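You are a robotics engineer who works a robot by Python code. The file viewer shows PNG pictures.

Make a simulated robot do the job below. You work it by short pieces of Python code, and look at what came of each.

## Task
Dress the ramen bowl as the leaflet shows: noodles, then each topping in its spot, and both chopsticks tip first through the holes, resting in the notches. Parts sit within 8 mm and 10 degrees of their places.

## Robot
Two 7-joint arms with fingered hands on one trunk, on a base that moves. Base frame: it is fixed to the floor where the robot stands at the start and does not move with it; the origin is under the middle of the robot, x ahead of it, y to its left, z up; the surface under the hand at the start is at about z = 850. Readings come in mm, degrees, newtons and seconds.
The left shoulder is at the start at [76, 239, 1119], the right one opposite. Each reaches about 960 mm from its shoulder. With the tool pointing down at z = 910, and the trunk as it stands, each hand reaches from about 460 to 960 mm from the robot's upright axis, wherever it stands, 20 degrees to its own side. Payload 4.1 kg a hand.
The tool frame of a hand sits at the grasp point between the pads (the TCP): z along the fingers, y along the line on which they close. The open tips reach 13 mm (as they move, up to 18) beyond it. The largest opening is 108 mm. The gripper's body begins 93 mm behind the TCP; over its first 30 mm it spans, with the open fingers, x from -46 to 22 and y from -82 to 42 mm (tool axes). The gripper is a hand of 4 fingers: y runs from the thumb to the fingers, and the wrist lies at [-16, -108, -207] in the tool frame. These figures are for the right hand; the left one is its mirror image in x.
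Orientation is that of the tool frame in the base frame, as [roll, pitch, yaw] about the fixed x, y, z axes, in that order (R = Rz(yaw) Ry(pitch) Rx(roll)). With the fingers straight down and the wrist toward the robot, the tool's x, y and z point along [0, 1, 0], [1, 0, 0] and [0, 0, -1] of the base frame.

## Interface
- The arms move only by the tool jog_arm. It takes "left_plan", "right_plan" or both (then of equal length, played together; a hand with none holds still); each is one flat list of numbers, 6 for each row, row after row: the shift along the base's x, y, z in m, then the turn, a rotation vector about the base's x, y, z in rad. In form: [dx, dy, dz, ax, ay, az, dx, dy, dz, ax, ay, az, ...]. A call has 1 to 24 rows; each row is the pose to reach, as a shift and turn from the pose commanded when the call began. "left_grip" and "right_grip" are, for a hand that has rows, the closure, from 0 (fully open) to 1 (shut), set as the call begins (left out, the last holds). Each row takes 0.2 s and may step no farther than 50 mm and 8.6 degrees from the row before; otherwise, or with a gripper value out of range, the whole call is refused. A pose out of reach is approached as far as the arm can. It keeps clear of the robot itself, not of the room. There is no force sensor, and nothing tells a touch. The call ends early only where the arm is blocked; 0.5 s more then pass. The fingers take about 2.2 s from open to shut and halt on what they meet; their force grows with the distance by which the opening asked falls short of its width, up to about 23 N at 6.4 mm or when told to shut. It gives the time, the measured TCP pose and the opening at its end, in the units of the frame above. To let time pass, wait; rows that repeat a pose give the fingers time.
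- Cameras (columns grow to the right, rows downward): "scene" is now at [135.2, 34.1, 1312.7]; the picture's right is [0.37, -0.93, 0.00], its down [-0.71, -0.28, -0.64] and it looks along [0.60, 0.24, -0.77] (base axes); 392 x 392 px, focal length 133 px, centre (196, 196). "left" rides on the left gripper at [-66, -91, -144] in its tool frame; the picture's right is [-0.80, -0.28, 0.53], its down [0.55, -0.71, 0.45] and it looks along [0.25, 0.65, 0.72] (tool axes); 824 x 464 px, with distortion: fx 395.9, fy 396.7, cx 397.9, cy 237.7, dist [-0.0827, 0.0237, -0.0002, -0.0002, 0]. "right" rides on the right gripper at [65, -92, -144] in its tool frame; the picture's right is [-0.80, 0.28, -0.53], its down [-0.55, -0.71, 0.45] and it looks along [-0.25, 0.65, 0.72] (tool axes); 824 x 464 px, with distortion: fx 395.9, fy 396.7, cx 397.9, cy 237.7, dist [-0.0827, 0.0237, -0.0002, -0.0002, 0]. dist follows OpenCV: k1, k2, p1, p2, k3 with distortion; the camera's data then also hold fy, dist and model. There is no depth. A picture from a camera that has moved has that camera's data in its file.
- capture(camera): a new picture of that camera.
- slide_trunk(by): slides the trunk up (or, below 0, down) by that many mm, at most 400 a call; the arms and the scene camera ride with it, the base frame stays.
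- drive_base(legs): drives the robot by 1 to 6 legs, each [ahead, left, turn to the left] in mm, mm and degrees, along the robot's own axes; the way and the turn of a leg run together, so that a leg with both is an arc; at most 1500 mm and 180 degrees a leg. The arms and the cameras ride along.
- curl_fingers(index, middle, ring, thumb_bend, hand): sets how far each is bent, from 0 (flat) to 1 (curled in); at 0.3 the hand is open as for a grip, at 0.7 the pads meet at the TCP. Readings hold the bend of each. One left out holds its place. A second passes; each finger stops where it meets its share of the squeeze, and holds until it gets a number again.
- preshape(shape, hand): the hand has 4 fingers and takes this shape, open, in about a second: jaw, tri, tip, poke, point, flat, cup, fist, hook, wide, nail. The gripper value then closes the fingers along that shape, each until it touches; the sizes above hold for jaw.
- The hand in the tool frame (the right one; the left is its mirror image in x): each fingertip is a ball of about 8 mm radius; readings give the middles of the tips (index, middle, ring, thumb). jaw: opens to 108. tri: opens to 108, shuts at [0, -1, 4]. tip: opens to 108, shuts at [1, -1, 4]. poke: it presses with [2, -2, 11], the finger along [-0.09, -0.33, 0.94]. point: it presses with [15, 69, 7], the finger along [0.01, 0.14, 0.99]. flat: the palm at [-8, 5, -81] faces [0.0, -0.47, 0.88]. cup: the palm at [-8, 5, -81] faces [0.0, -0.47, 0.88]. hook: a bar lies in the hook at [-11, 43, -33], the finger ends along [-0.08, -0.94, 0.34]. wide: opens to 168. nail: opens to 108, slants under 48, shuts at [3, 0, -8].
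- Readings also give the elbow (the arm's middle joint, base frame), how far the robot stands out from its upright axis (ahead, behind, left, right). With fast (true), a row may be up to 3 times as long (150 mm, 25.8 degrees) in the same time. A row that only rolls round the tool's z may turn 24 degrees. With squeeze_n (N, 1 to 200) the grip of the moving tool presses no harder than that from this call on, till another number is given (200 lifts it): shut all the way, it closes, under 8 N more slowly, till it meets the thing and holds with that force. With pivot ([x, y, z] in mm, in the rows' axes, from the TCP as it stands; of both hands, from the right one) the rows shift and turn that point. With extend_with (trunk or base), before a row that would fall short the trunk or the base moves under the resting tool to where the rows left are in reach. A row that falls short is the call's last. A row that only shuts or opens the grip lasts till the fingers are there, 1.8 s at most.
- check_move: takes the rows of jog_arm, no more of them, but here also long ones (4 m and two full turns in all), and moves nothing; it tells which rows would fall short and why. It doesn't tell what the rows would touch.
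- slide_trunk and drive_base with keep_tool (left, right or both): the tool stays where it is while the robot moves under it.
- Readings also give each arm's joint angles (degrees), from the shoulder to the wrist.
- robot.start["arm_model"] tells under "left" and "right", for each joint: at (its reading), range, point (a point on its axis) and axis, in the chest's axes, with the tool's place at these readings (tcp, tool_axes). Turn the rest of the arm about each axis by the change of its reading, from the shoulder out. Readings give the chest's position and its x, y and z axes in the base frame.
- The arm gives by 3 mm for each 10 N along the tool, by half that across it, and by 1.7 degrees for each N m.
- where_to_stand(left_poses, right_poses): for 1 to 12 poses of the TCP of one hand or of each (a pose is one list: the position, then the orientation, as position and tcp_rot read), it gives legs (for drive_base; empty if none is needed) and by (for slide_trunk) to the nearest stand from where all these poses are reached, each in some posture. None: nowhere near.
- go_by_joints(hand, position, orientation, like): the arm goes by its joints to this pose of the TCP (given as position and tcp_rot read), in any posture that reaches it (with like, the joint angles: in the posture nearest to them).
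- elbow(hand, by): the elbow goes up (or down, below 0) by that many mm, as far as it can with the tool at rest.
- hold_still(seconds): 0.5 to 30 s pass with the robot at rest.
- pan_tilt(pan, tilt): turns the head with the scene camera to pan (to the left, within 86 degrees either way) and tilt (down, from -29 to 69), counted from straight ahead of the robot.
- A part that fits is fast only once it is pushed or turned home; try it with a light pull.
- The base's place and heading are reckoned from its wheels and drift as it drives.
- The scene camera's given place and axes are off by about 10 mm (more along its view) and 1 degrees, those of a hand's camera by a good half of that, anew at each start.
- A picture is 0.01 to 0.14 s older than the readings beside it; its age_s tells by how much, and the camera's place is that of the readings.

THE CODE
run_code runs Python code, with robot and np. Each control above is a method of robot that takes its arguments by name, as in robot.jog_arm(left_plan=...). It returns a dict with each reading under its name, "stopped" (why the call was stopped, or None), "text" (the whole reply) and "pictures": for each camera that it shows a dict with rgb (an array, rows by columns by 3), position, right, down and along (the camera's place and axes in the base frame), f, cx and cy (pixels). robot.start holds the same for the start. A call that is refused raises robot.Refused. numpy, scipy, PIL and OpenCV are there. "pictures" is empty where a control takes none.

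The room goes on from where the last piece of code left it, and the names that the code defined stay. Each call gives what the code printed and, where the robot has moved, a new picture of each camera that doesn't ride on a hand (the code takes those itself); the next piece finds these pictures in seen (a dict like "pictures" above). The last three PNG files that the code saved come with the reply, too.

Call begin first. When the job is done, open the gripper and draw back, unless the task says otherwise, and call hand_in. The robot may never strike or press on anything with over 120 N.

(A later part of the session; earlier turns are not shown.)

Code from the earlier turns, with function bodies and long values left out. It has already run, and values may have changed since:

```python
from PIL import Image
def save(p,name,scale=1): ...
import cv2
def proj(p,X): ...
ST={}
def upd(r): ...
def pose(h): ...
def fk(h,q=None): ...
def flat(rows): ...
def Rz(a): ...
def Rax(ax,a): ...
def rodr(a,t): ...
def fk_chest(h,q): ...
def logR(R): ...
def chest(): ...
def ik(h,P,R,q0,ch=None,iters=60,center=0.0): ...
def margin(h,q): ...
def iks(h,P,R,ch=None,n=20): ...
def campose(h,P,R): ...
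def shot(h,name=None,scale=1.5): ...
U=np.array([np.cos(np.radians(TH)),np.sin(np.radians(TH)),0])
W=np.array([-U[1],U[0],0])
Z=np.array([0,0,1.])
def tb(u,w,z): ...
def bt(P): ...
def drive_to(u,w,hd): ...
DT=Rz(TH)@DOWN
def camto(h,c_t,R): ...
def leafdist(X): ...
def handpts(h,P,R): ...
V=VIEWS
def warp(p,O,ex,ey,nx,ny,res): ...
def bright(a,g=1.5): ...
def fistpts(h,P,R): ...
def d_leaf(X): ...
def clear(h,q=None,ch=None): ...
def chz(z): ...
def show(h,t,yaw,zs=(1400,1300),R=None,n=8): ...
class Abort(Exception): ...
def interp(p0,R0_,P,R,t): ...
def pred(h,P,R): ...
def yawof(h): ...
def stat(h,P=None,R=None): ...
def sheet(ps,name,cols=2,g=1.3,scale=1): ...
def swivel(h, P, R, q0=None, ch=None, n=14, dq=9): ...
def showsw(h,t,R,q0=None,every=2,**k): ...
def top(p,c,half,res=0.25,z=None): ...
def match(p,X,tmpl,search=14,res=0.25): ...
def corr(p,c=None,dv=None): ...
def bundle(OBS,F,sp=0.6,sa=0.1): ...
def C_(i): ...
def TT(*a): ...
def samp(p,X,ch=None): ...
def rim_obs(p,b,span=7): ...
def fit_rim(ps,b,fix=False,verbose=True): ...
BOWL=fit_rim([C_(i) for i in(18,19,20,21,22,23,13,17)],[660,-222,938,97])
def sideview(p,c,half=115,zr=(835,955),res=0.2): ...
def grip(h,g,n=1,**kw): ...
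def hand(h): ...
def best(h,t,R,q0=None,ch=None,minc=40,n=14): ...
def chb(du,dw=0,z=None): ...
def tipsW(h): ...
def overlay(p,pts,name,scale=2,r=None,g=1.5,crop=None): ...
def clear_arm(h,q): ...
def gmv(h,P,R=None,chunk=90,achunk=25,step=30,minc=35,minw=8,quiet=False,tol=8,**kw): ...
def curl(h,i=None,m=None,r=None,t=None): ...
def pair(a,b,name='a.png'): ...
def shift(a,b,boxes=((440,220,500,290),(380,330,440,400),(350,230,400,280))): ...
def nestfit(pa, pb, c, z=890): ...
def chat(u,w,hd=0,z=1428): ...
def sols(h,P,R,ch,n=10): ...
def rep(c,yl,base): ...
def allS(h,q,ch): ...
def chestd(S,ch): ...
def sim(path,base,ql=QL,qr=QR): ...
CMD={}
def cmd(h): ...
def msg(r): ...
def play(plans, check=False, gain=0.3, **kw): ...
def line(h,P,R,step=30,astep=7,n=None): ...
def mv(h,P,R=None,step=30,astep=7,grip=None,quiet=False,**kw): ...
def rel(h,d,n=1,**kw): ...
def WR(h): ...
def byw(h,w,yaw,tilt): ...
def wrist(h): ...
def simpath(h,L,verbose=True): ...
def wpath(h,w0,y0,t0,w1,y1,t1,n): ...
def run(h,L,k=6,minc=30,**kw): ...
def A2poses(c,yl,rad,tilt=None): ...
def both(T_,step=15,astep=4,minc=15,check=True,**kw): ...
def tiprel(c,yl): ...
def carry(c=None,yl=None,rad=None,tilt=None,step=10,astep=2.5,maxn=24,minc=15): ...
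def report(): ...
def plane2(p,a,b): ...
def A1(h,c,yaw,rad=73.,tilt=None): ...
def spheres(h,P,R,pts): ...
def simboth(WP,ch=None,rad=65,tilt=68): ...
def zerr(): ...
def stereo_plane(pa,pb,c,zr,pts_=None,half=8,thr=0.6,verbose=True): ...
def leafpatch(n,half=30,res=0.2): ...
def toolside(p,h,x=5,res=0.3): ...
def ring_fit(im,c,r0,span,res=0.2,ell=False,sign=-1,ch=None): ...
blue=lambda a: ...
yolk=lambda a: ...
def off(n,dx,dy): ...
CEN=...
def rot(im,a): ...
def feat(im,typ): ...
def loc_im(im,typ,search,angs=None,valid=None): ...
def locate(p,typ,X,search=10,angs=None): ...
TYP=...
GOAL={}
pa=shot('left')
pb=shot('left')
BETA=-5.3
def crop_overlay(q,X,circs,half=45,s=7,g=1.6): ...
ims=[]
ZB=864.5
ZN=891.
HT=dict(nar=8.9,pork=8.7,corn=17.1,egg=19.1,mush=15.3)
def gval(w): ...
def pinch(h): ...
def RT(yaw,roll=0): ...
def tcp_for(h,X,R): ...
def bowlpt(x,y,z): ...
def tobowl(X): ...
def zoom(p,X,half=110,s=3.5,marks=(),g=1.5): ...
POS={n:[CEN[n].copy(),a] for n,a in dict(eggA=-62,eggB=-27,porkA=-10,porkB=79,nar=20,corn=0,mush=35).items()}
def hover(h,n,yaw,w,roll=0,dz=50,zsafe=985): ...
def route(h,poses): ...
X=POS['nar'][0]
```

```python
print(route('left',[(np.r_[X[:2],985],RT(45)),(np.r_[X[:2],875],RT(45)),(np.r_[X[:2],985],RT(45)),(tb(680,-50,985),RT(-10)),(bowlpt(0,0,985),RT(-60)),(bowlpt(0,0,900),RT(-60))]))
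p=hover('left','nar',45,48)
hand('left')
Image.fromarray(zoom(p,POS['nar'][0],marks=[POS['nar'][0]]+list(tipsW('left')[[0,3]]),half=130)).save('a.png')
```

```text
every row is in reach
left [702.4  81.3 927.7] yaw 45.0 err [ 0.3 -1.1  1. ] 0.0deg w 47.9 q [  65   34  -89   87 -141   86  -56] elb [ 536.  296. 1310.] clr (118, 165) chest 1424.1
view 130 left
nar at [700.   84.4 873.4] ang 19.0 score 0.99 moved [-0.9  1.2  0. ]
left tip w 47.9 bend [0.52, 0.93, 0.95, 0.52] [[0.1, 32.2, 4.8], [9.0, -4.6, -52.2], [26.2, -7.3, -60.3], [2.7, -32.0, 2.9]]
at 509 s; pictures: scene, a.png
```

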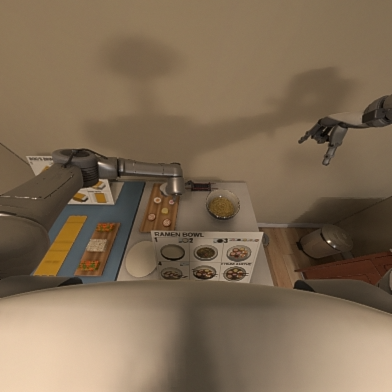

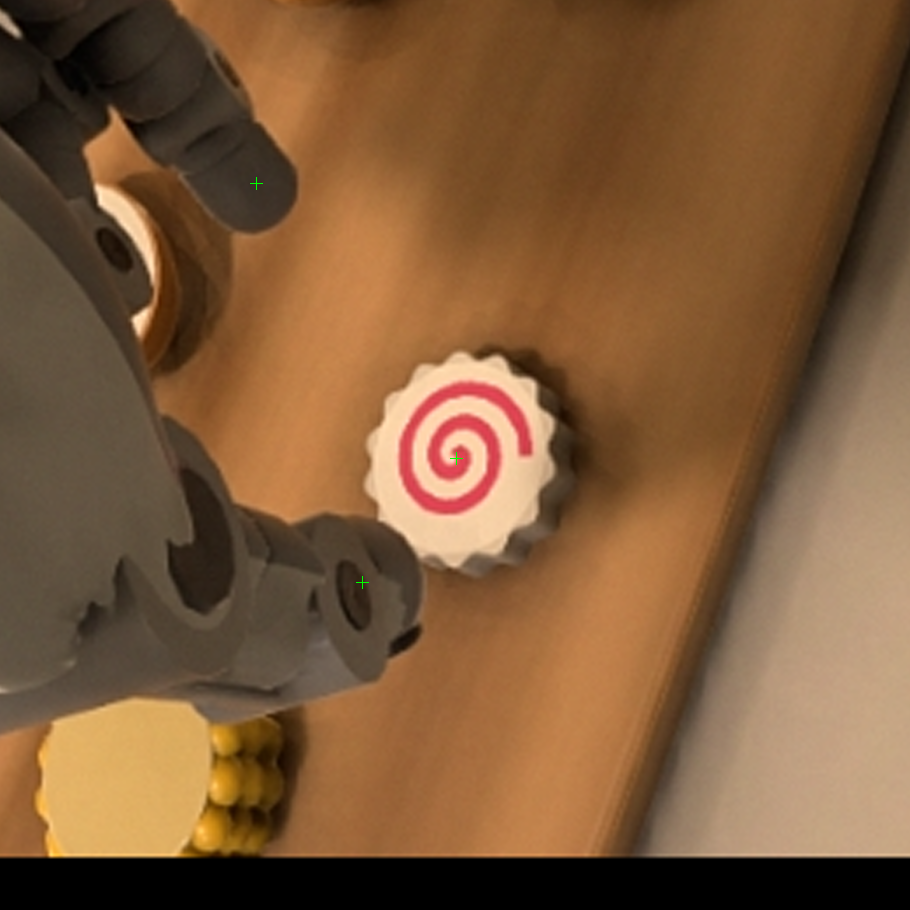

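```python
def down(h,n,yaw,zc,roll=0):
    X=POS[n][0];R=RT(yaw,roll)
    mv(h,tcp_for(h,np.r_[X[:2],zc+12],R),R,step=15,quiet=True)
    mv(h,tcp_for(h,np.r_[X[:2],zc],R),R,step=4)
    t=tipsW(h)[[0,3]];print('tips rel',bt(t-np.r_[X[:2],ZB]))
def close(h,w,sq=6):
    grip(h,gval(w-14),n=2,squeeze_n=sq);upd(robot.hold_still(seconds=0.8));hand(h)
def inhand(h,n,p,Xg,ag):
    Xn,a,v=locate(p,TYP[n],Xg,search=8,angs=ag+np.array([-10,0,10]))
    P,R=pose(h);rl=R.T@(Xn-P);print('in hand',rl,'ang',a,'score %.2f'%v);return rl,a,v
down('left','nar',45,872.0)
close('left',34)
p1=shot('left');P1,R1_=pose('left');rl1,a1,v=inhand('left','nar',p1,POS['nar'][0],POS['nar'][1])
rel('left',Z*24,n=3);hand('left')
p2=shot('left');P,R=pose('left');rl2,a2,v=inhand('left','nar',p2,P+R@rl1,a1)
Image.fromarray(np.hstack([zoom(p1,P1),zoom(p2,P)])).save('a.png')
```

```text
left [703.6  82.6 877.3] yaw 45.0 err [ 2.4 -1.   2. ] 0.1deg w 48.2 q [  61   30  -90   80 -145   81  -56] elb [ 531.  283. 1277.] clr (104, 165) chest 1425.7
tips rel [[ 26.3  21.    8.1]
 [-20.9 -22.6   9.8]]
left tip w 16.6 bend [0.68, 0.99, 1.0, 0.65] [[-2.2, 12.5, 3.4], [8.8, -4.8, -60.3], [27.8, -7.3, -68.3], [-1.2, -11.9, 1.5]]
view 131 left
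in hand [-9.3  1.5  2.5] ang 35.0 score 0.21
left tip w 17.1 bend [0.62, 0.93, 0.95, 0.63] [[-0.1, 16.7, 4.7], [9.7, -3.9, -50.4], [27.0, -7.4, -59.6], [1.1, -18.4, 4.0]]
view 132 left
in hand [-8.4 12.1  2.5] ang 19.0 score 0.29
at 514 s; pictures: scene, a.png
```

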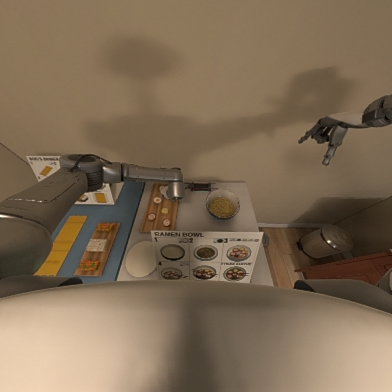

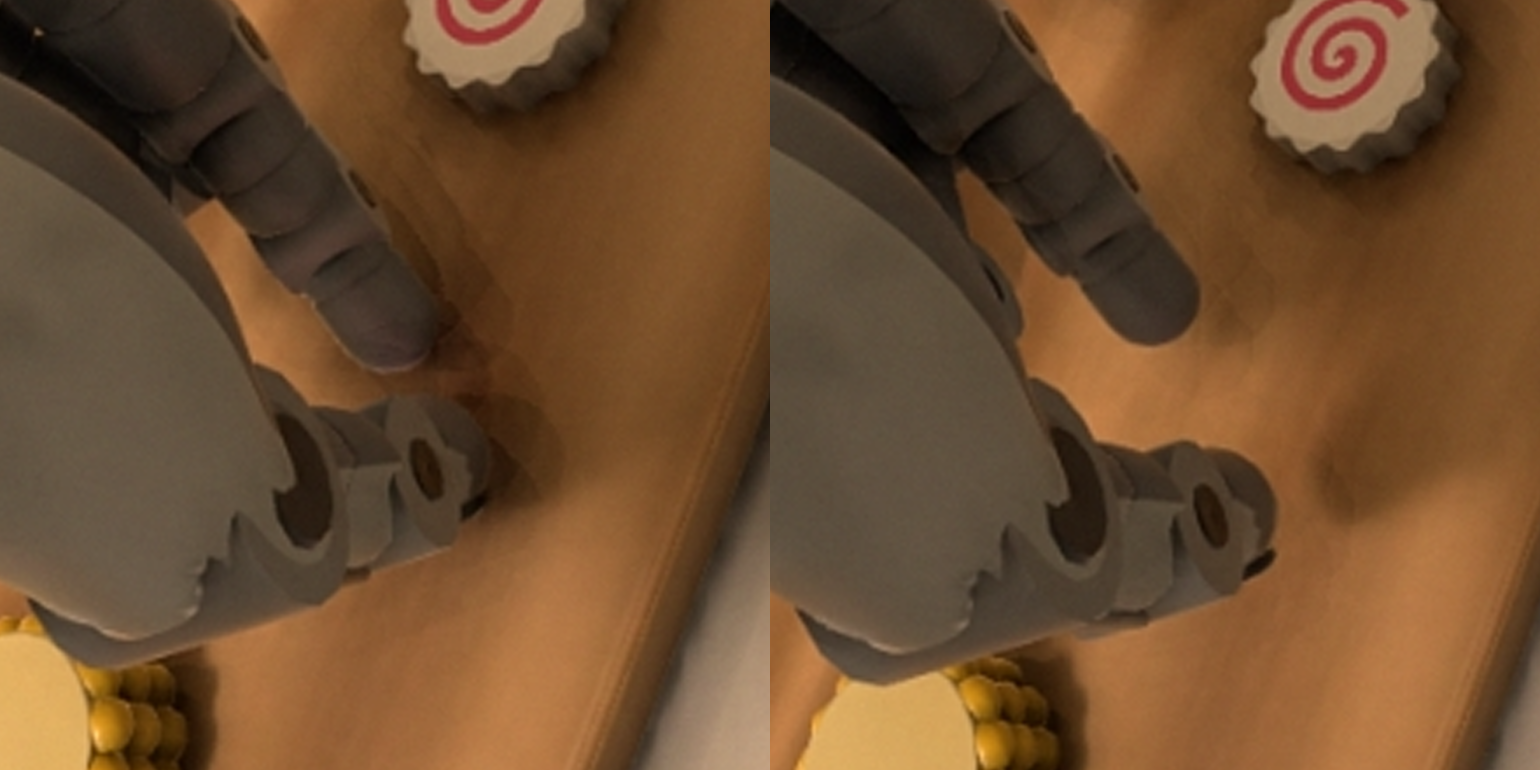

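```python
grip('left',gval(45),squeeze_n=200)
gmv('left',tb(710,110,1000),RT(0))
p=shot('left','a.png')
def findall(p,names,search=10):
    for n in names:
        Xn,a,v=locate(p,TYP[n],POS[n][0],search=search);print(n,bt(Xn),a,round(v,2),'moved',bt(Xn-POS[n][0]))
        if v>0.85:POS[n]=[Xn,a]
POS['nar'][0]=tb(760,75,873.4);findall(p,['nar'],30);findall(p,['mush','corn','eggB'])
```

```text
left [709.7 109.9 999.8] yaw -0.1 err [-0.3 -0.1 -0.2] 0.5deg w 44.0 q [  75   51  -98  104 -144   56  -87] elb [ 523.  381. 1412.] clr (124, 142) chest 1425.7
view 133 left
nar [765.4  94.5 873.4] 48.0 0.97 moved [ 5.4 19.5  0. ]
mush [815.7  93.3 879.8] 34.5 0.95 moved [-0.   1.5  0. ]
corn [626.4 125.3 881.6] 17.5 0.0 moved [-8.4  8.1  0. ]
eggB [707.  176.7 883.5] -22.0 0.62 moved [-1.2  1.8  0. ]
at 518 s; pictures: scene, a.png
```

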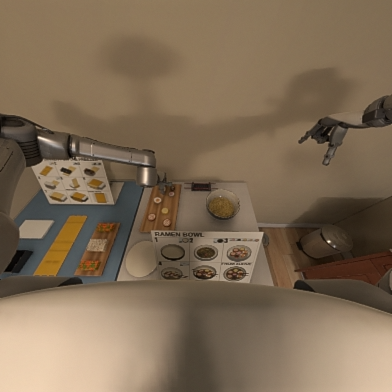

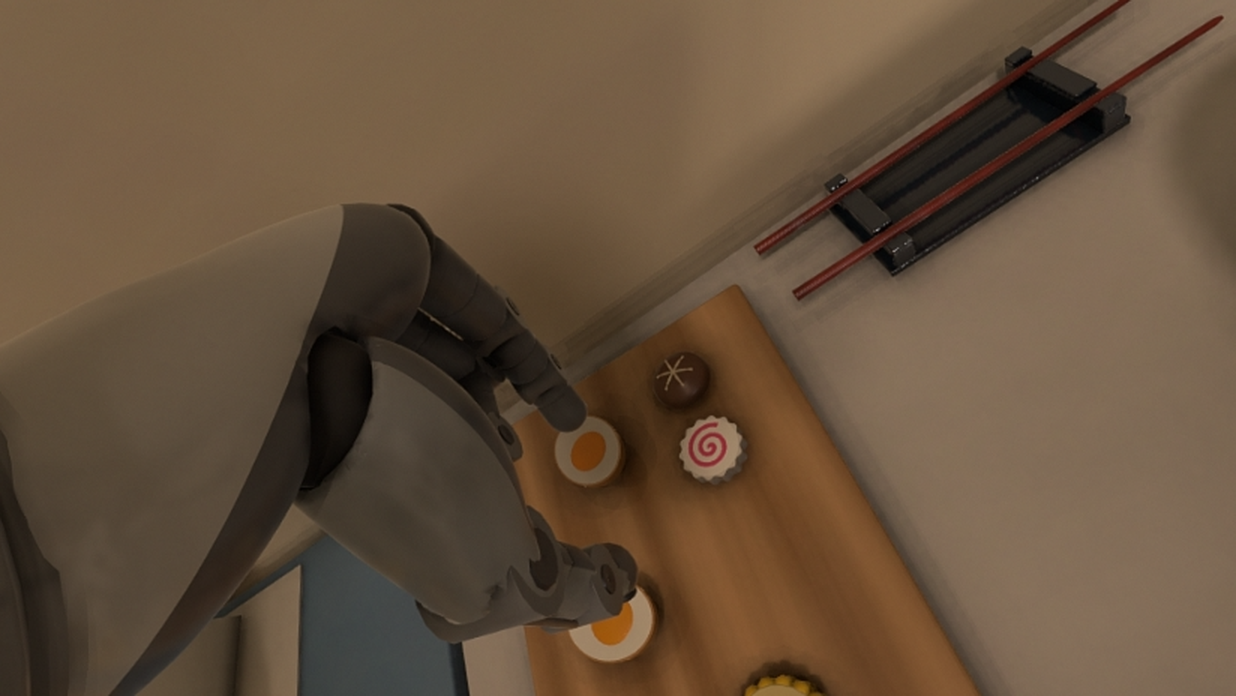

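```python
gmv('left',tb(700,60,1060),RT(0))
RL=Rz(-10)@Rax(U,-38)@DT
print(bt(RL[:,0]),bt(RL[:,2]))
gmv('left',tb(700,-40,1090),RL)
gmv('right',tb(690,-260,1130),Rz(25)@Rax(W,-8)@DT)
pr=shot('right','b.png');print(bt(corr(pr)['position']),(pose('left')[1].T@(corr(pr)['position']-pose('left')[0])))
```

```text
left [ 700.6   58.1 1058.8] yaw 0.2 err [ 0.6 -1.9 -1.2] 0.4deg w 44.0 q [  81   49  -95  108 -137   64  -86] elb [ 537.  355. 1441.] clr (149, 148) chest 1425.1
[ 0.1  0.8 -0.6] [-0.1 -0.6 -0.8]
left [ 699.8  -39.5 1090.8] yaw -6.4 err [-0.2  0.5  0.8] 0.2deg w 44.0 q [  71   53  -87  102 -132   23  -88] elb [ 510.  395. 1399.] clr (157, 141) chest 1425.2
right [ 691.5 -260.8 1129.2] yaw 25.0 err [ 1.5 -0.8 -0.8] 0.2deg w 105.1 q [  61   72  -68  116 -130   44 -132] elb [ 418. -611. 1418.] clr (157, 166) chest 1424.8
view 134 right
[ 571.9 -239.7 1253.3] [-273.1  -91.4    7.8]
at 525 s; pictures: scene, b.png
```

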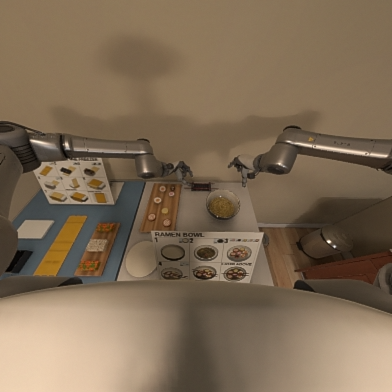

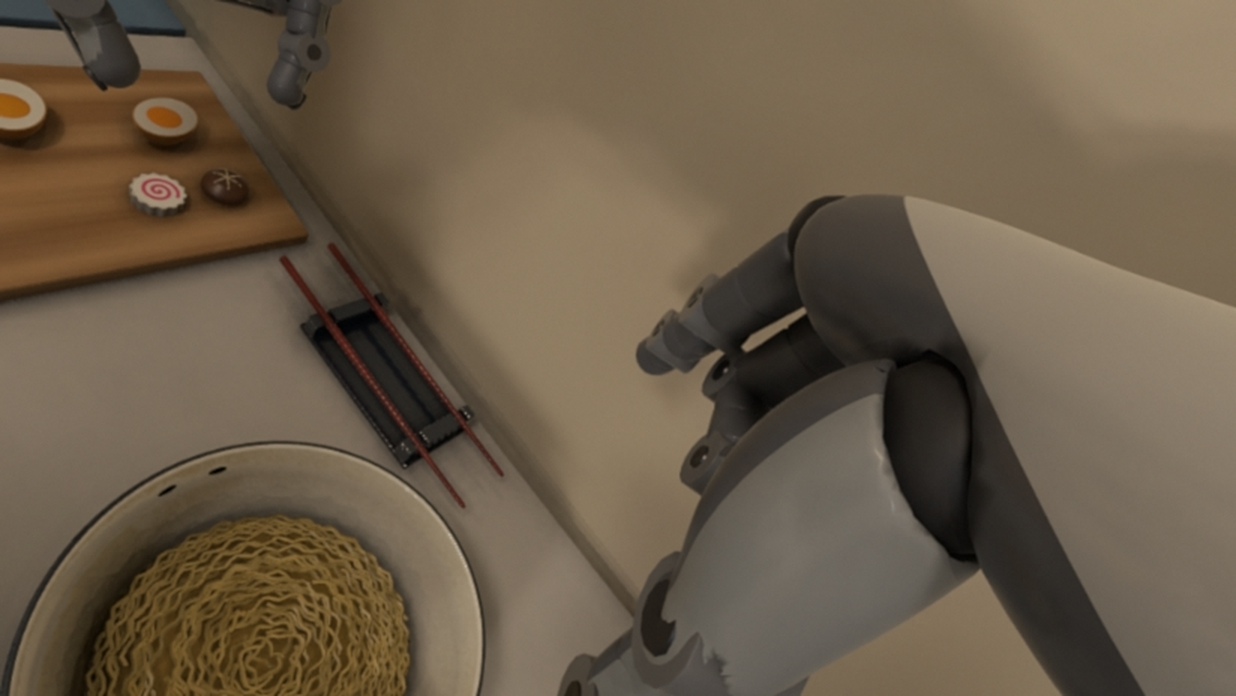

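```python
gmv('left',tb(715,-55,1055),RL)
def tipside(p,h,res=0.16):
    P,R=pose(h);im=bright(warp(corr(p),P+R@np.array([1,-50,-45]),R[:,1],R[:,2],int(100/res),int(65/res),res),2.0).copy()
    for t in np.array(ST[h+'_fingertips'])[[0,3]]:
        cv2.circle(im,(int((t[1]+50)/res),int((t[2]+45)/res)),int(8/res),(0,255,0),1)
    return im
ims=[]
for s,w in(('tip',35),('tri',35),('nail',58),('nail',48),('nail',35),('nail',8)):
    if ST['left_shape']!=s:upd(robot.preshape(shape=s,hand='left'))
    grip('left',gval(w));upd(robot.hold_still(seconds=0.7));hand('left');ims.append(tipside(shot('right'),'left'))
sheet(ims,'a.png',3,1)
```

```text
left [ 715.   -53.5 1056. ] yaw -6.3 err [0.  1.5 1. ] 0.1deg w 44.0 q [  69   48  -87   96 -134   21  -88] elb [ 517.  376. 1372.] clr (153, 124) chest 1424.8
left tip w 33.3 bend [0.57, 0.93, 0.95, 0.58] [[0.2, 24.1, 3.7], [9.7, -3.9, -50.4], [27.3, -6.8, -58.6], [1.7, -24.2, 3.5]]
view 135 right
left tri w 34.6 bend [0.57, 0.57, 0.95, 0.57] [[-9.5, 25.8, 3.9], [9.5, 25.6, 3.6], [27.0, -6.9, -60.4], [1.3, -26.5, 3.4]]
view 136 right
left nail w 58.0 bend [0.51, 0.93, 0.95, 0.35] [[0.8, 36.9, -2.0], [9.7, -3.8, -51.1], [26.8, -6.9, -60.4], [3.0, -37.3, -4.1]]
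view 137 right
left nail w 46.9 bend [0.58, 0.93, 0.95, 0.28] [[-0.3, 31.2, -7.8], [9.7, -3.8, -51.1], [26.8, -6.9, -60.4], [2.1, -32.2, -8.7]]
view 138 right
left nail w 34.3 bend [0.64, 0.93, 0.95, 0.29] [[-1.0, 25.3, -7.0], [9.6, -3.6, -50.9], [26.8, -7.8, -59.2], [0.6, -26.4, -9.0]]
view 139 right
left nail w 7.4 bend [0.73, 0.93, 0.95, 0.3] [[-3.2, 11.3, -7.5], [8.5, -3.9, -50.3], [27.7, -8.6, -60.2], [-1.3, -12.2, -9.2]]
view 140 right
at 541 s; pictures: scene, a.png
```

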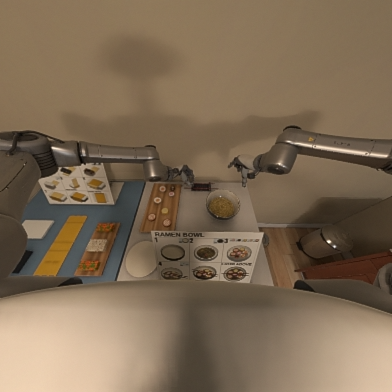

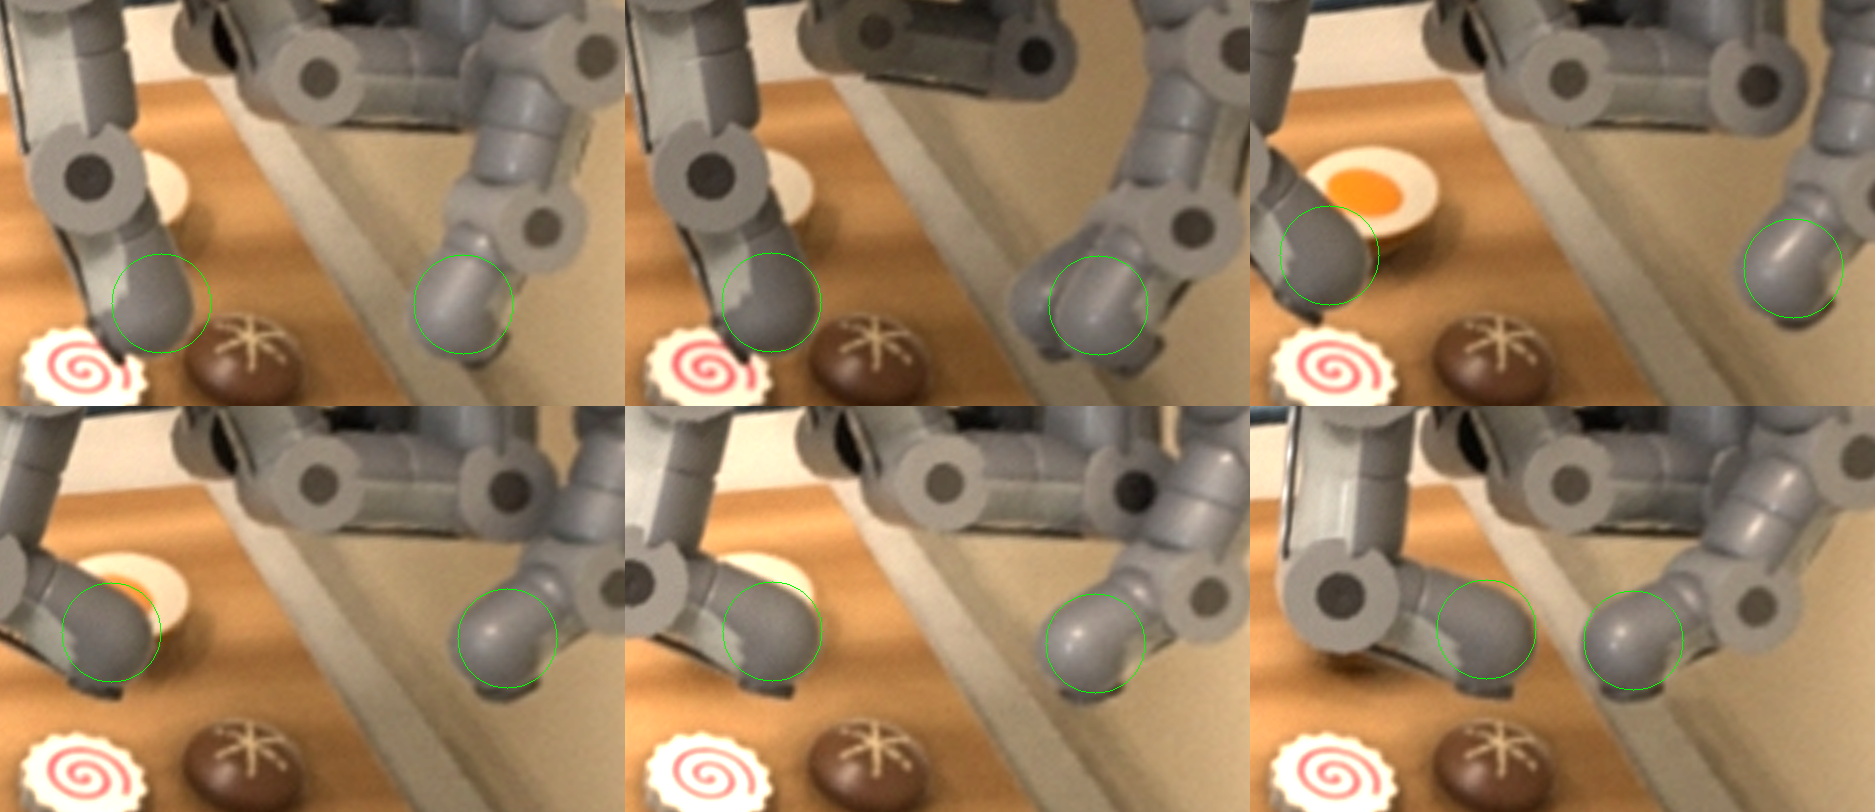

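```python
gmv('right',tb(600,-400,1280),Rz(10)@DT)
upd(robot.preshape(shape='tri',hand='left'));grip('left',gval(46))
gmv('left',tb(700,40,1030),RT(0))
def settle(h,P,R,tol=0.7,n=4):
    for i in range(n):
        p,Rm=pose(h);e=P-p;rv=logR(R@Rm.T)
        if np.abs(e).max()<tol and np.degrees(np.linalg.norm(rv))<0.5:break
        r=upd(robot.jog_arm(**{h+'_plan':list(e*0.75/1000)+list(rv*0.6)}));msg(r)
    CMD[h]=(P.copy(),R.copy());return bt(pose(h)[0]-P)
def jog(h,d,n=1,**kw):
    d=np.array(d,float);r=upd(robot.jog_arm(**{h+'_plan':flat([list(d*(i+1)/n/1000)+[0,0,0] for i in range(n)])},**kw));msg(r)
    if h in CMD:CMD[h]=(CMD[h][0]+d,CMD[h][1])
    return r
R=RT(20);P=tb(700,85,884)
gmv('left',P+Z*40,R);mv('left',P,R,step=10);print(settle('left',P,R))
for k in range(1,13):
    jog('left',-Z);t=tipsW('left')
    print(884-k,'z %.1f'%pose('left')[0][2],'err %.1f'%(pose('left')[0][2]-884+k),'tips z',t[[0,1,3],2],ST['left_width'])
    if pose('left')[0][2]-884+k>2.6:break
jog('left',Z*20,2)
```

```text
right [ 599.5 -400.  1280.9] yaw 9.8 err [-0.5 -0.   0.9] 0.5deg w 105.1 q [  67  103  -63  125  -97   52 -142] elb [ 254. -663. 1540.] clr (279, 249) chest 1425.1
left [ 700.6   40.1 1029.9] yaw 0.1 err [ 0.6  0.1 -0.1] 0.5deg w 46.8 q [  76   45  -92  106 -141   65  -86] elb [ 540.  345. 1404.] clr (128, 151) chest 1425.1
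left [700.4  85.1 924.9] yaw 20.1 err [0.4 0.1 0.9] 0.2deg w 46.9 q [  65   40  -92   95 -148   71  -71] elb [ 528.  331. 1324.] clr (97, 155) chest 1425.2
left [699.6  85.8 883.3] yaw 20.0 err [-0.4  0.8 -0.7] 0.2deg w 46.9 q [  62   37  -93   89 -152   68  -71] elb [ 526.  320. 1296.] clr (95, 157) chest 1425.1
[ 0.3 -0.1 -0.3]
883 z 882.8 err -0.2 tips z [878.9 878.6 879.4] 46.9
882 z 881.3 err -0.7 tips z [877.4 877.1 877.9] 46.9
881 z 881.6 err 0.6 tips z [877.7 877.4 878.2] 46.9
880 z 879.8 err -0.2 tips z [875.9 875.6 876.4] 46.9
879 z 878.7 err -0.3 tips z [874.8 874.5 875.3] 46.9
878 z 877.5 err -0.5 tips z [873.6 873.3 874.1] 46.9
877 z 876.4 err -0.6 tips z [872.5 872.2 873. ] 46.9
876 z 876.3 err 0.3 tips z [872.4 872.2 872.9] 46.9
875 z 876.5 err 1.5 tips z [872.4 872.2 873.3] 46.2
874 z 876.4 err 2.4 tips z [872.3 872.1 873.2] 46.3
873 z 876.3 err 3.3 tips z [871.6 872.1 873. ] 46.7
at 560 s; pictures: scene
```

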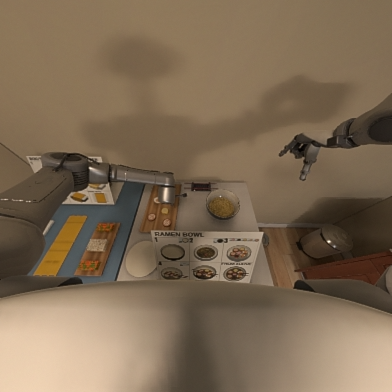

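```python
ZT=876.4
def pinch(h):
    s=1 if h=='left' else -1
    return np.array([0.6*s,-1.0,3.6]) if ST[h+'_shape']=='tri' else np.array([1.3*s,-0.3,3.4])
def down(h,n,yaw,zc,roll=0):
    X=POS[n][0];R=RT(yaw,roll)
    mv(h,tcp_for(h,np.r_[X[:2],zc+16],R),R,step=15,quiet=True)
    P=tcp_for(h,np.r_[X[:2],zc+4],R);mv(h,P,R,step=5,quiet=True);e=settle(h,P,R)
    jog(h,-Z*(4+e[2]),2);stat(h,P-Z*4,R)
    t=tipsW(h)[[0,1,3]];print('tips rel',bt(t-np.r_[X[:2],ZB]).tolist().__repr__() if 0 else np.round((t-np.r_[X[:2],ZB])@np.c_[R[:,0],R[:,1],Z],1).tolist())
p=hover('left','nar',55,45)
down('left','nar',55,ZT-3.6+0.2)
p0=shot('left');inhand('left','nar',p0,*POS['nar'])
close('left',34,sq=2)
p1=shot('left');P1,R1_=pose('left');rl1,a1,v=inhand('left','nar',p1,POS['nar'][0],POS['nar'][1])
Image.fromarray(np.hstack([zoom(p0,P1),zoom(p1,P1)])).save('a.png')
```

```text
left [765.2  93.3 925.6] yaw 55.0 err [-1.3 -1.7 -1.4] 0.2deg w 45.4 q [  66   29  -86   70 -137   84  -59] elb [ 545.  266. 1310.] clr (163, 107) chest 1425.7
view 141 left
nar at [764.5  95.1 873.4] ang 47.0 score 0.99 moved [-0.9  0.6  0. ]
left [763.7  94.5 876. ] yaw 55.1 err [-1.8 -1.  -0.6] 0.2deg w 45.4 q [  63   25  -87   62 -140   79  -60] elb [ 536.  247. 1277.] clr (142, 107) chest 1426.6
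tips rel [[-9.2, 29.0, 7.3], [10.8, 29.4, 7.5], [2.8, -31.8, 8.8]]
view 142 left
in hand [-1.  -0.1  2.6] ang 49.0 score 0.84
left tri w 30.1 bend [0.59, 0.6, 0.97, 0.58] [[-10.2, 21.6, 4.8], [9.7, 21.9, 4.1], [27.4, -6.6, -62.7], [2.5, -24.8, 3.0]]
view 143 left
in hand [-1.1 -0.5  3. ] ang 50.0 score 0.78
at 572 s; pictures: scene, a.png
```

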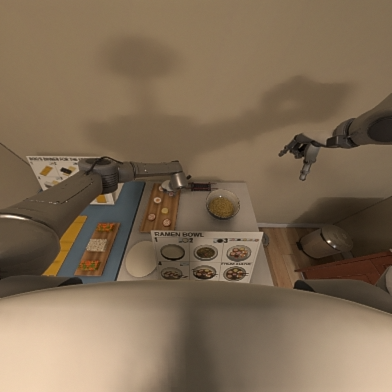

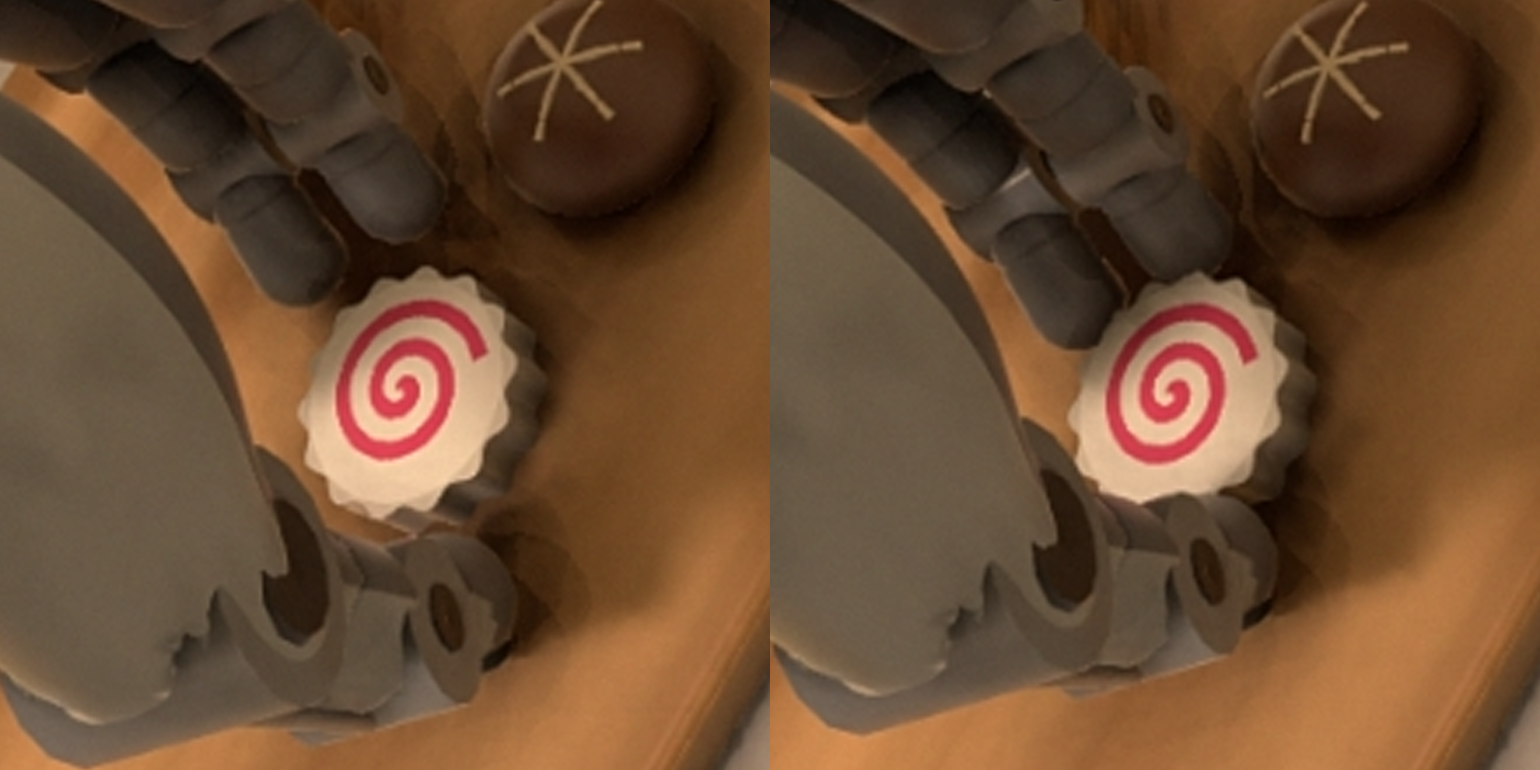

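```python
jog('left',Z*24,3);hand('left')
p2=shot('left');P,R=pose('left');rl2,a2,v=inhand('left','nar',p2,P+R@rl1,a1)
Image.fromarray(np.hstack([zoom(p1,P1),zoom(p2,P)])).save('a.png')
```

```text
left tri w 30.1 bend [0.59, 0.6, 0.97, 0.58] [[-10.2, 21.6, 4.8], [9.7, 21.9, 4.1], [27.4, -6.6, -62.7], [2.5, -24.8, 3.0]]
view 144 left
in hand [ 0.2 -1.8  3. ] ang 48.0 score 0.77
at 573 s; pictures: scene, a.png
```

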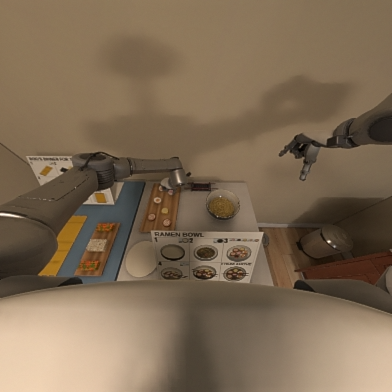

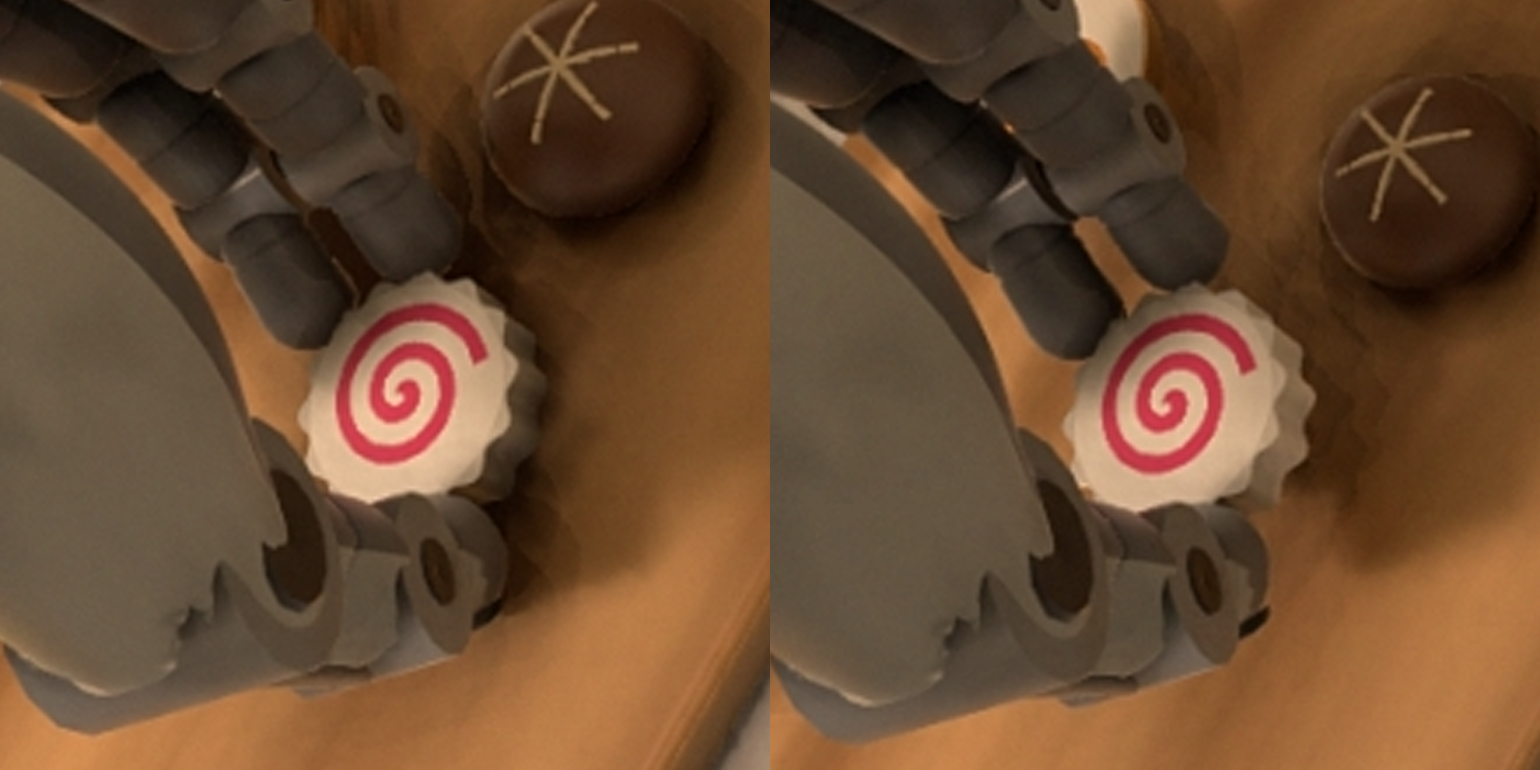

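```python
upd(robot.hold_still(seconds=3))
p3=shot('left');P,R=pose('left');rl,a3,v=inhand('left','nar',p3,P+R@rl2,a2)
HELD=dict(n='nar',rl=rl,da=a3-yawof('left'))
yp=GOAL['nar'][2]+BETA-HELD['da'];print('place yaw',yp)
print(route('left',[(tb(740,60,990),RT(40)),(tb(700,-60,990),RT(-20)),(bowlpt(0,0,990),RT(-55)),(bowlpt(0,0,990),RT(yp)),(bowlpt(0,0,900),RT(yp))]))
gmv('left',tb(750,80,985),RT(50),step=20)
gmv('left',tb(700,-60,990),RT(-15),step=25,astep=6)
gmv('left',bowlpt(0,0,990),RT(-55),step=25,astep=6)
showsw('left',bt(bowlpt(0,0,903)),RT(yp),n=8,dq=14)
```

```text
view 145 left
in hand [ 0.2 -1.8  3. ] ang 48.0 score 0.77
place yaw -78.20068179448963
every row is in reach
left [749.4  79.  986.3] yaw 50.0 err [-0.6 -1.   1.3] 0.3deg w 30.1 q [  70   34  -85   82 -135   88  -60] elb [ 552.  284. 1342.] clr (179, 120) chest 1426.1
left [700.7 -60.7 991. ] yaw -15.1 err [ 0.7 -0.7  1. ] 0.2deg w 30.1 q [  77   33  -94   95 -142   56  -94] elb [ 562.  269. 1378.] clr (118, 147) chest 1424.9
left [ 657.3 -228.4  990.4] yaw -54.7 err [ 0.7 -0.2  0.4] 0.4deg w 30.1 q [  85   15 -102   78 -121   30 -131] elb [ 582.  143. 1389.] clr (84, 196) chest 1423.0
left [ 656.6 -228.2  903. ]
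    [  79   10 -126   71   10   -1 -275] m -103 [ 567.  122. 1333.] (129, 202)
    [  79    9 -125   67  -10    3 -256] m -84 [ 566.  122. 1329.] (129, 202)
    [  77   10 -121   63  -30    8 -238] m -66 [ 564.  127. 1321.] (129, 202)
    [  74   11 -113   59  -52   13 -224] m -52 [ 559.  136. 1304.] (129, 202)
    [  68   12 -101   57  -72   21 -215] m -43 [ 548.  150. 1277.] (127, 201)
    [  60   12  -84   57  -90   31 -212] m -40 [ 528.  162. 1237.] (98, 202)
    [  51   10  -67   57 -107   42 -214] m -42 [ 498.  164. 1193.] (56, 202)
    [  42    5  -49   58 -121   52 -220] m -48 [ 459.  150. 1152.] (7, 202)
    [  35   -2  -31   60 -136   61 -228] m -56 [ 417.  120. 1121.] (-36, 202)
at 584 s; pictures: scene
```

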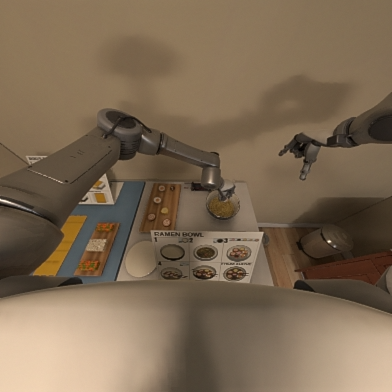

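```python
def target_tcp(h,goal,zt,R): return bowlpt(goal[0],goal[1],zt)-R@HELD['rl']
R=RT(yp)
zt=ZN+HT['nar']
print(route('left',[(target_tcp('left',GOAL['nar'],990,R),R),(target_tcp('left',GOAL['nar'],950,R),R),(target_tcp('left',GOAL['nar'],zt-2,R),R)]))
gmv('left',target_tcp('left',GOAL['nar'],985,R),R,achunk=10)
gmv('left',target_tcp('left',GOAL['nar'],zt+25,R),R,chunk=30,step=15)
p=shot('left');P,Rm=pose('left');inhand('left','nar',p,P+Rm@HELD['rl'],HELD['da']+yawof('left'))
fit_rim([corr(p)],BOWL,fix=True)
save(p,'a.png',1.5)
```

```text
every row is in reach
left [ 655.6 -230.   987.8] yaw -78.1 err [-1.2 -0.  -0.2] 0.1deg w 31.0 q [ 107   -1 -136   71 -130  -11 -104] elb [ 546.    7. 1488.] clr (108, 204) chest 1423.8
left [ 655.6 -229.5  927.6] yaw -78.1 err [-1.2  0.5 -0.3] 0.2deg w 31.0 q [  98   -2 -133   66 -145   -7  -95] elb [ 551.   18. 1430.] clr (117, 203) chest 1421.1
view 146 left
in hand [-1.3 -0.6  3. ] ang -84.19971089584011 score 0.92
rim [656.65, -227.25, 942.61, 95.98] 35 mad 0.2
at 591 s; pictures: scene, a.png
```

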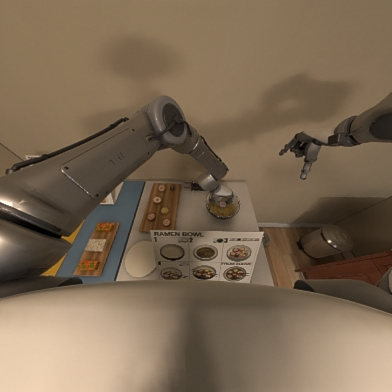

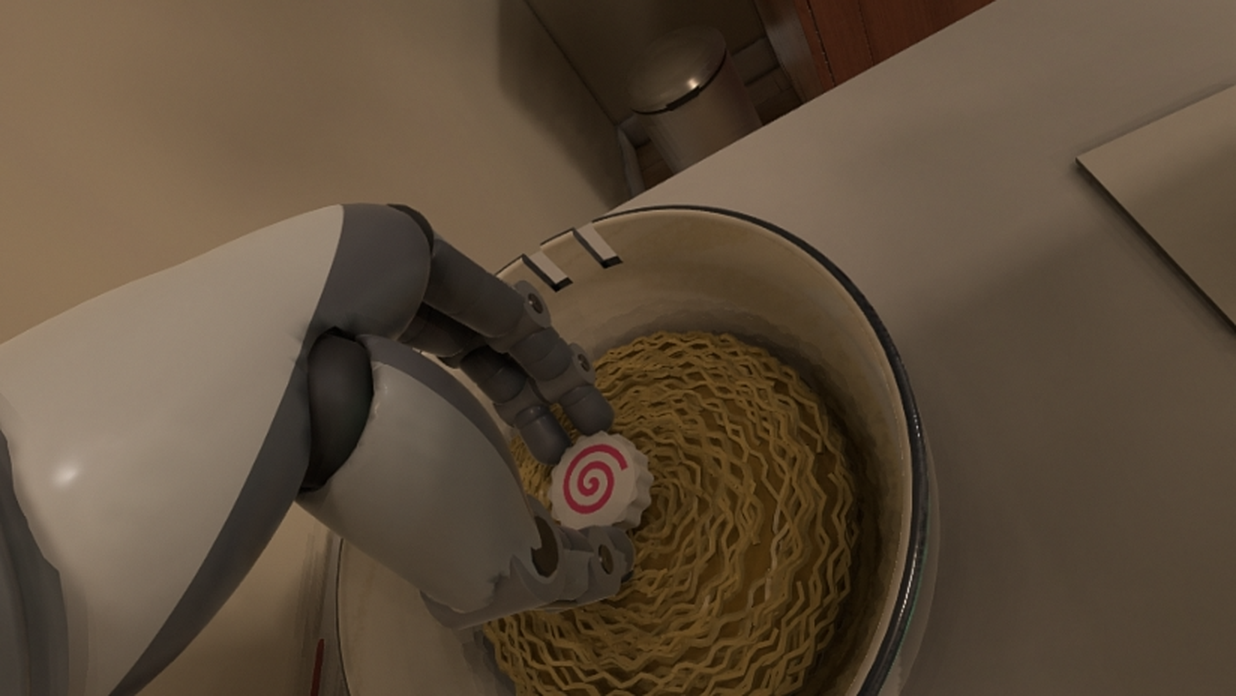

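```python
print(HELD, GOAL, POS, HT)
stat('left'); stat('right')
```

```text
{'n': 'nar', 'rl': array([ 0.2, -1.8,  3. ]), 'da': np.float64(-7.099318205510372)} {'nar': [0, 0, -80], 'corn': [1.6, 48.8, np.float64(3.5)], 'mush': [np.float64(4.079718640093787), np.float64(-48.81594372801876), 34], 'porkF': [-41.5, 26, np.float64(67.0)], 'porkN': [-40.4, -28, np.float64(134.0)], 'eggF': [43.2, 22.8, 28], 'eggN': [43.2, -23, -28]} {'eggA': [array([707.6, 405.2, 883.7]), -62], 'eggB': [array([614.8, 392.7, 883.5]), -27], 'porkA': [array([501.3, 373.3, 873.2]), -10], 'porkB': [array([499.1, 270.9, 873.1]), 79], 'nar': [array([693.7, 335.2, 873.4]), np.float64(47.0)], 'corn': [array([563.8, 314.5, 881.6]), 0], 'mush': [array([742.7, 349.9, 879.8]), np.float64(34.5)]} {'nar': 8.9, 'pork': 8.7, 'corn': 17.1, 'egg': 19.1, 'mush': 15.3}
left [ 655.6 -229.5  927.6] yaw -78.1  w 31.0 q [  98   -2 -133   66 -145   -7  -95] elb [ 551.   18. 1430.] clr (117, 203) chest 1421.1
right [ 600.4 -401.  1279.9] yaw 10.0  w 105.1 q [  69  103  -64  125  -97   52 -142] elb [ 258. -664. 1540.] clr (280, 247) chest 1421.1
at 591 s; pictures: none, as the robot has not moved
```

```python
R=RT(yp)
Pt=target_tcp('left',GOAL['nar'],ZN+HT['nar'],R);print(bt(Pt))
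mv('left',Pt+Z*9,R,step=6);print(settle('left',Pt+Z*9,R))
p=shot('left','a.png')
Xg=pose('left')[0]+R@HELD['rl']
rl,a,v=inhand('left','nar',p,Xg,-84)
print(tobowl(pose('left')[0]+pose('left')[1]@rl))
```

```text
[ 656.8 -230.   902.9]
left [ 656.3 -230.5  913.6] yaw -78.0 err [-0.5 -0.5  1.7] 0.2deg w 27.9 q [  96   -3 -134   64 -146   -8  -95] elb [ 550.   19. 1412.] clr (122, 203) chest 1421.1
[-0.2 -0.6 -1.6]
view 147 left
in hand [-1.  -0.5  3. ] ang -85.0 score 0.93
[ 2.2 -0.9]
at 595 s; pictures: scene, a.png
```

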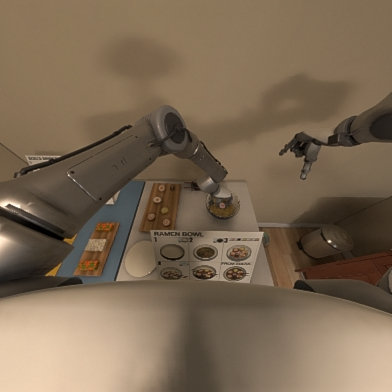

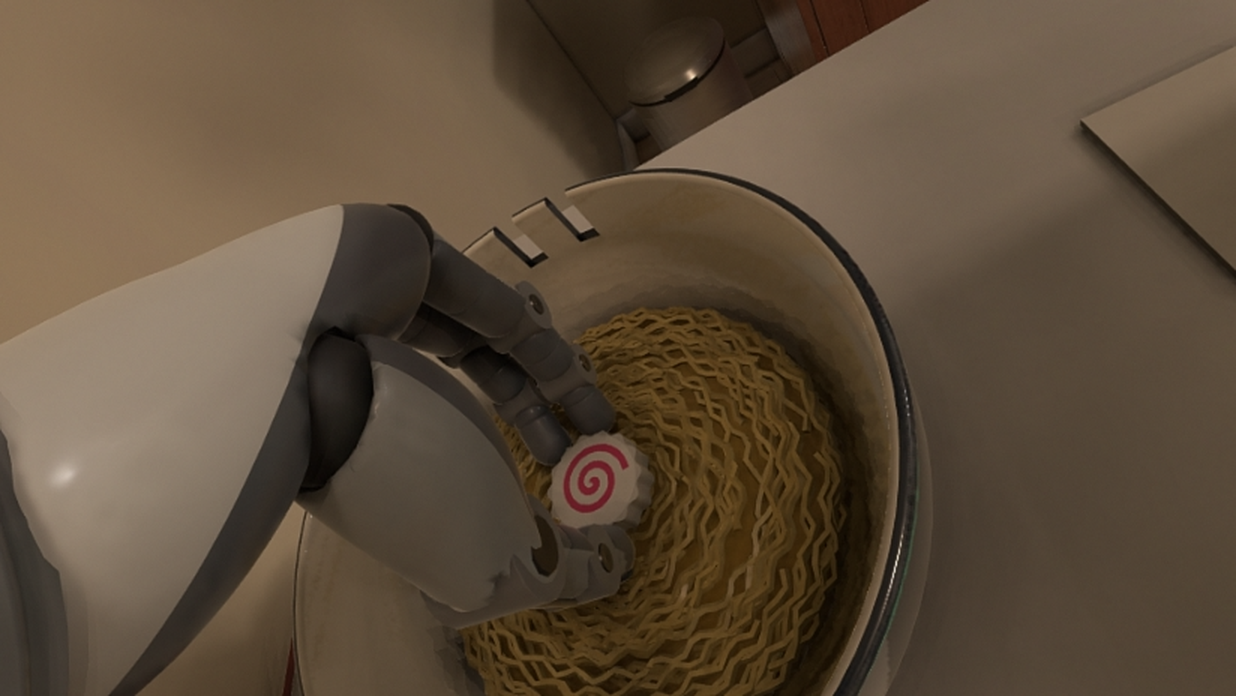

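```python
HELD['rl']=np.array([-0.6,-0.9,3.])
Pt=target_tcp('left',GOAL['nar'],ZN+HT['nar'],R)
def lower(h,P,R,z0,z1,st=1.5,thr=1.2):
    mv(h,np.r_[P[:2],z0],R,step=4,quiet=True);e=settle(h,np.r_[P[:2],z0],R,tol=0.5);print('start err',e)
    zs=pose(h)[0][2];tot=0
    while zs-tot>z1+0.3:
        d=min(st,zs-tot-z1)
        jog(h,-Z*d,1);tot+=d;p,_=pose(h)
        print('  cmd %.1f meas %.1f  err %.1f'%(zs-tot,p[2],p[2]-zs+tot),bt(p-P)[:2],'w',ST[h+'_width'])
        if p[2]-(zs-tot)>thr:return True
    return False
lower('left',Pt,R,Pt[2]+4,Pt[2]-2.5)
p=shot('left','a.png')
rl,a,v=inhand('left','nar',p,pose('left')[0]+R@HELD['rl'],-84)
print(tobowl(pose('left')[0]+pose('left')[1]@rl)); hand('left')
```

```text
start err [-0.3 -1.2 -0.7]
  cmd 904.7 meas 906.3  err 1.6 [-0.1 -0.9] w 29.0
view 148 left
in hand [-1.5 -0.8  3. ] ang -83.0 score 0.94
[ 1.3 -0.9]
left tri w 29.0 bend [0.59, 0.6, 0.97, 0.59] [[-10.0, 22.0, 5.4], [9.7, 21.9, 4.1], [27.4, -6.6, -62.7], [1.9, -24.2, 2.9]]
at 599 s; pictures: scene, a.png
```

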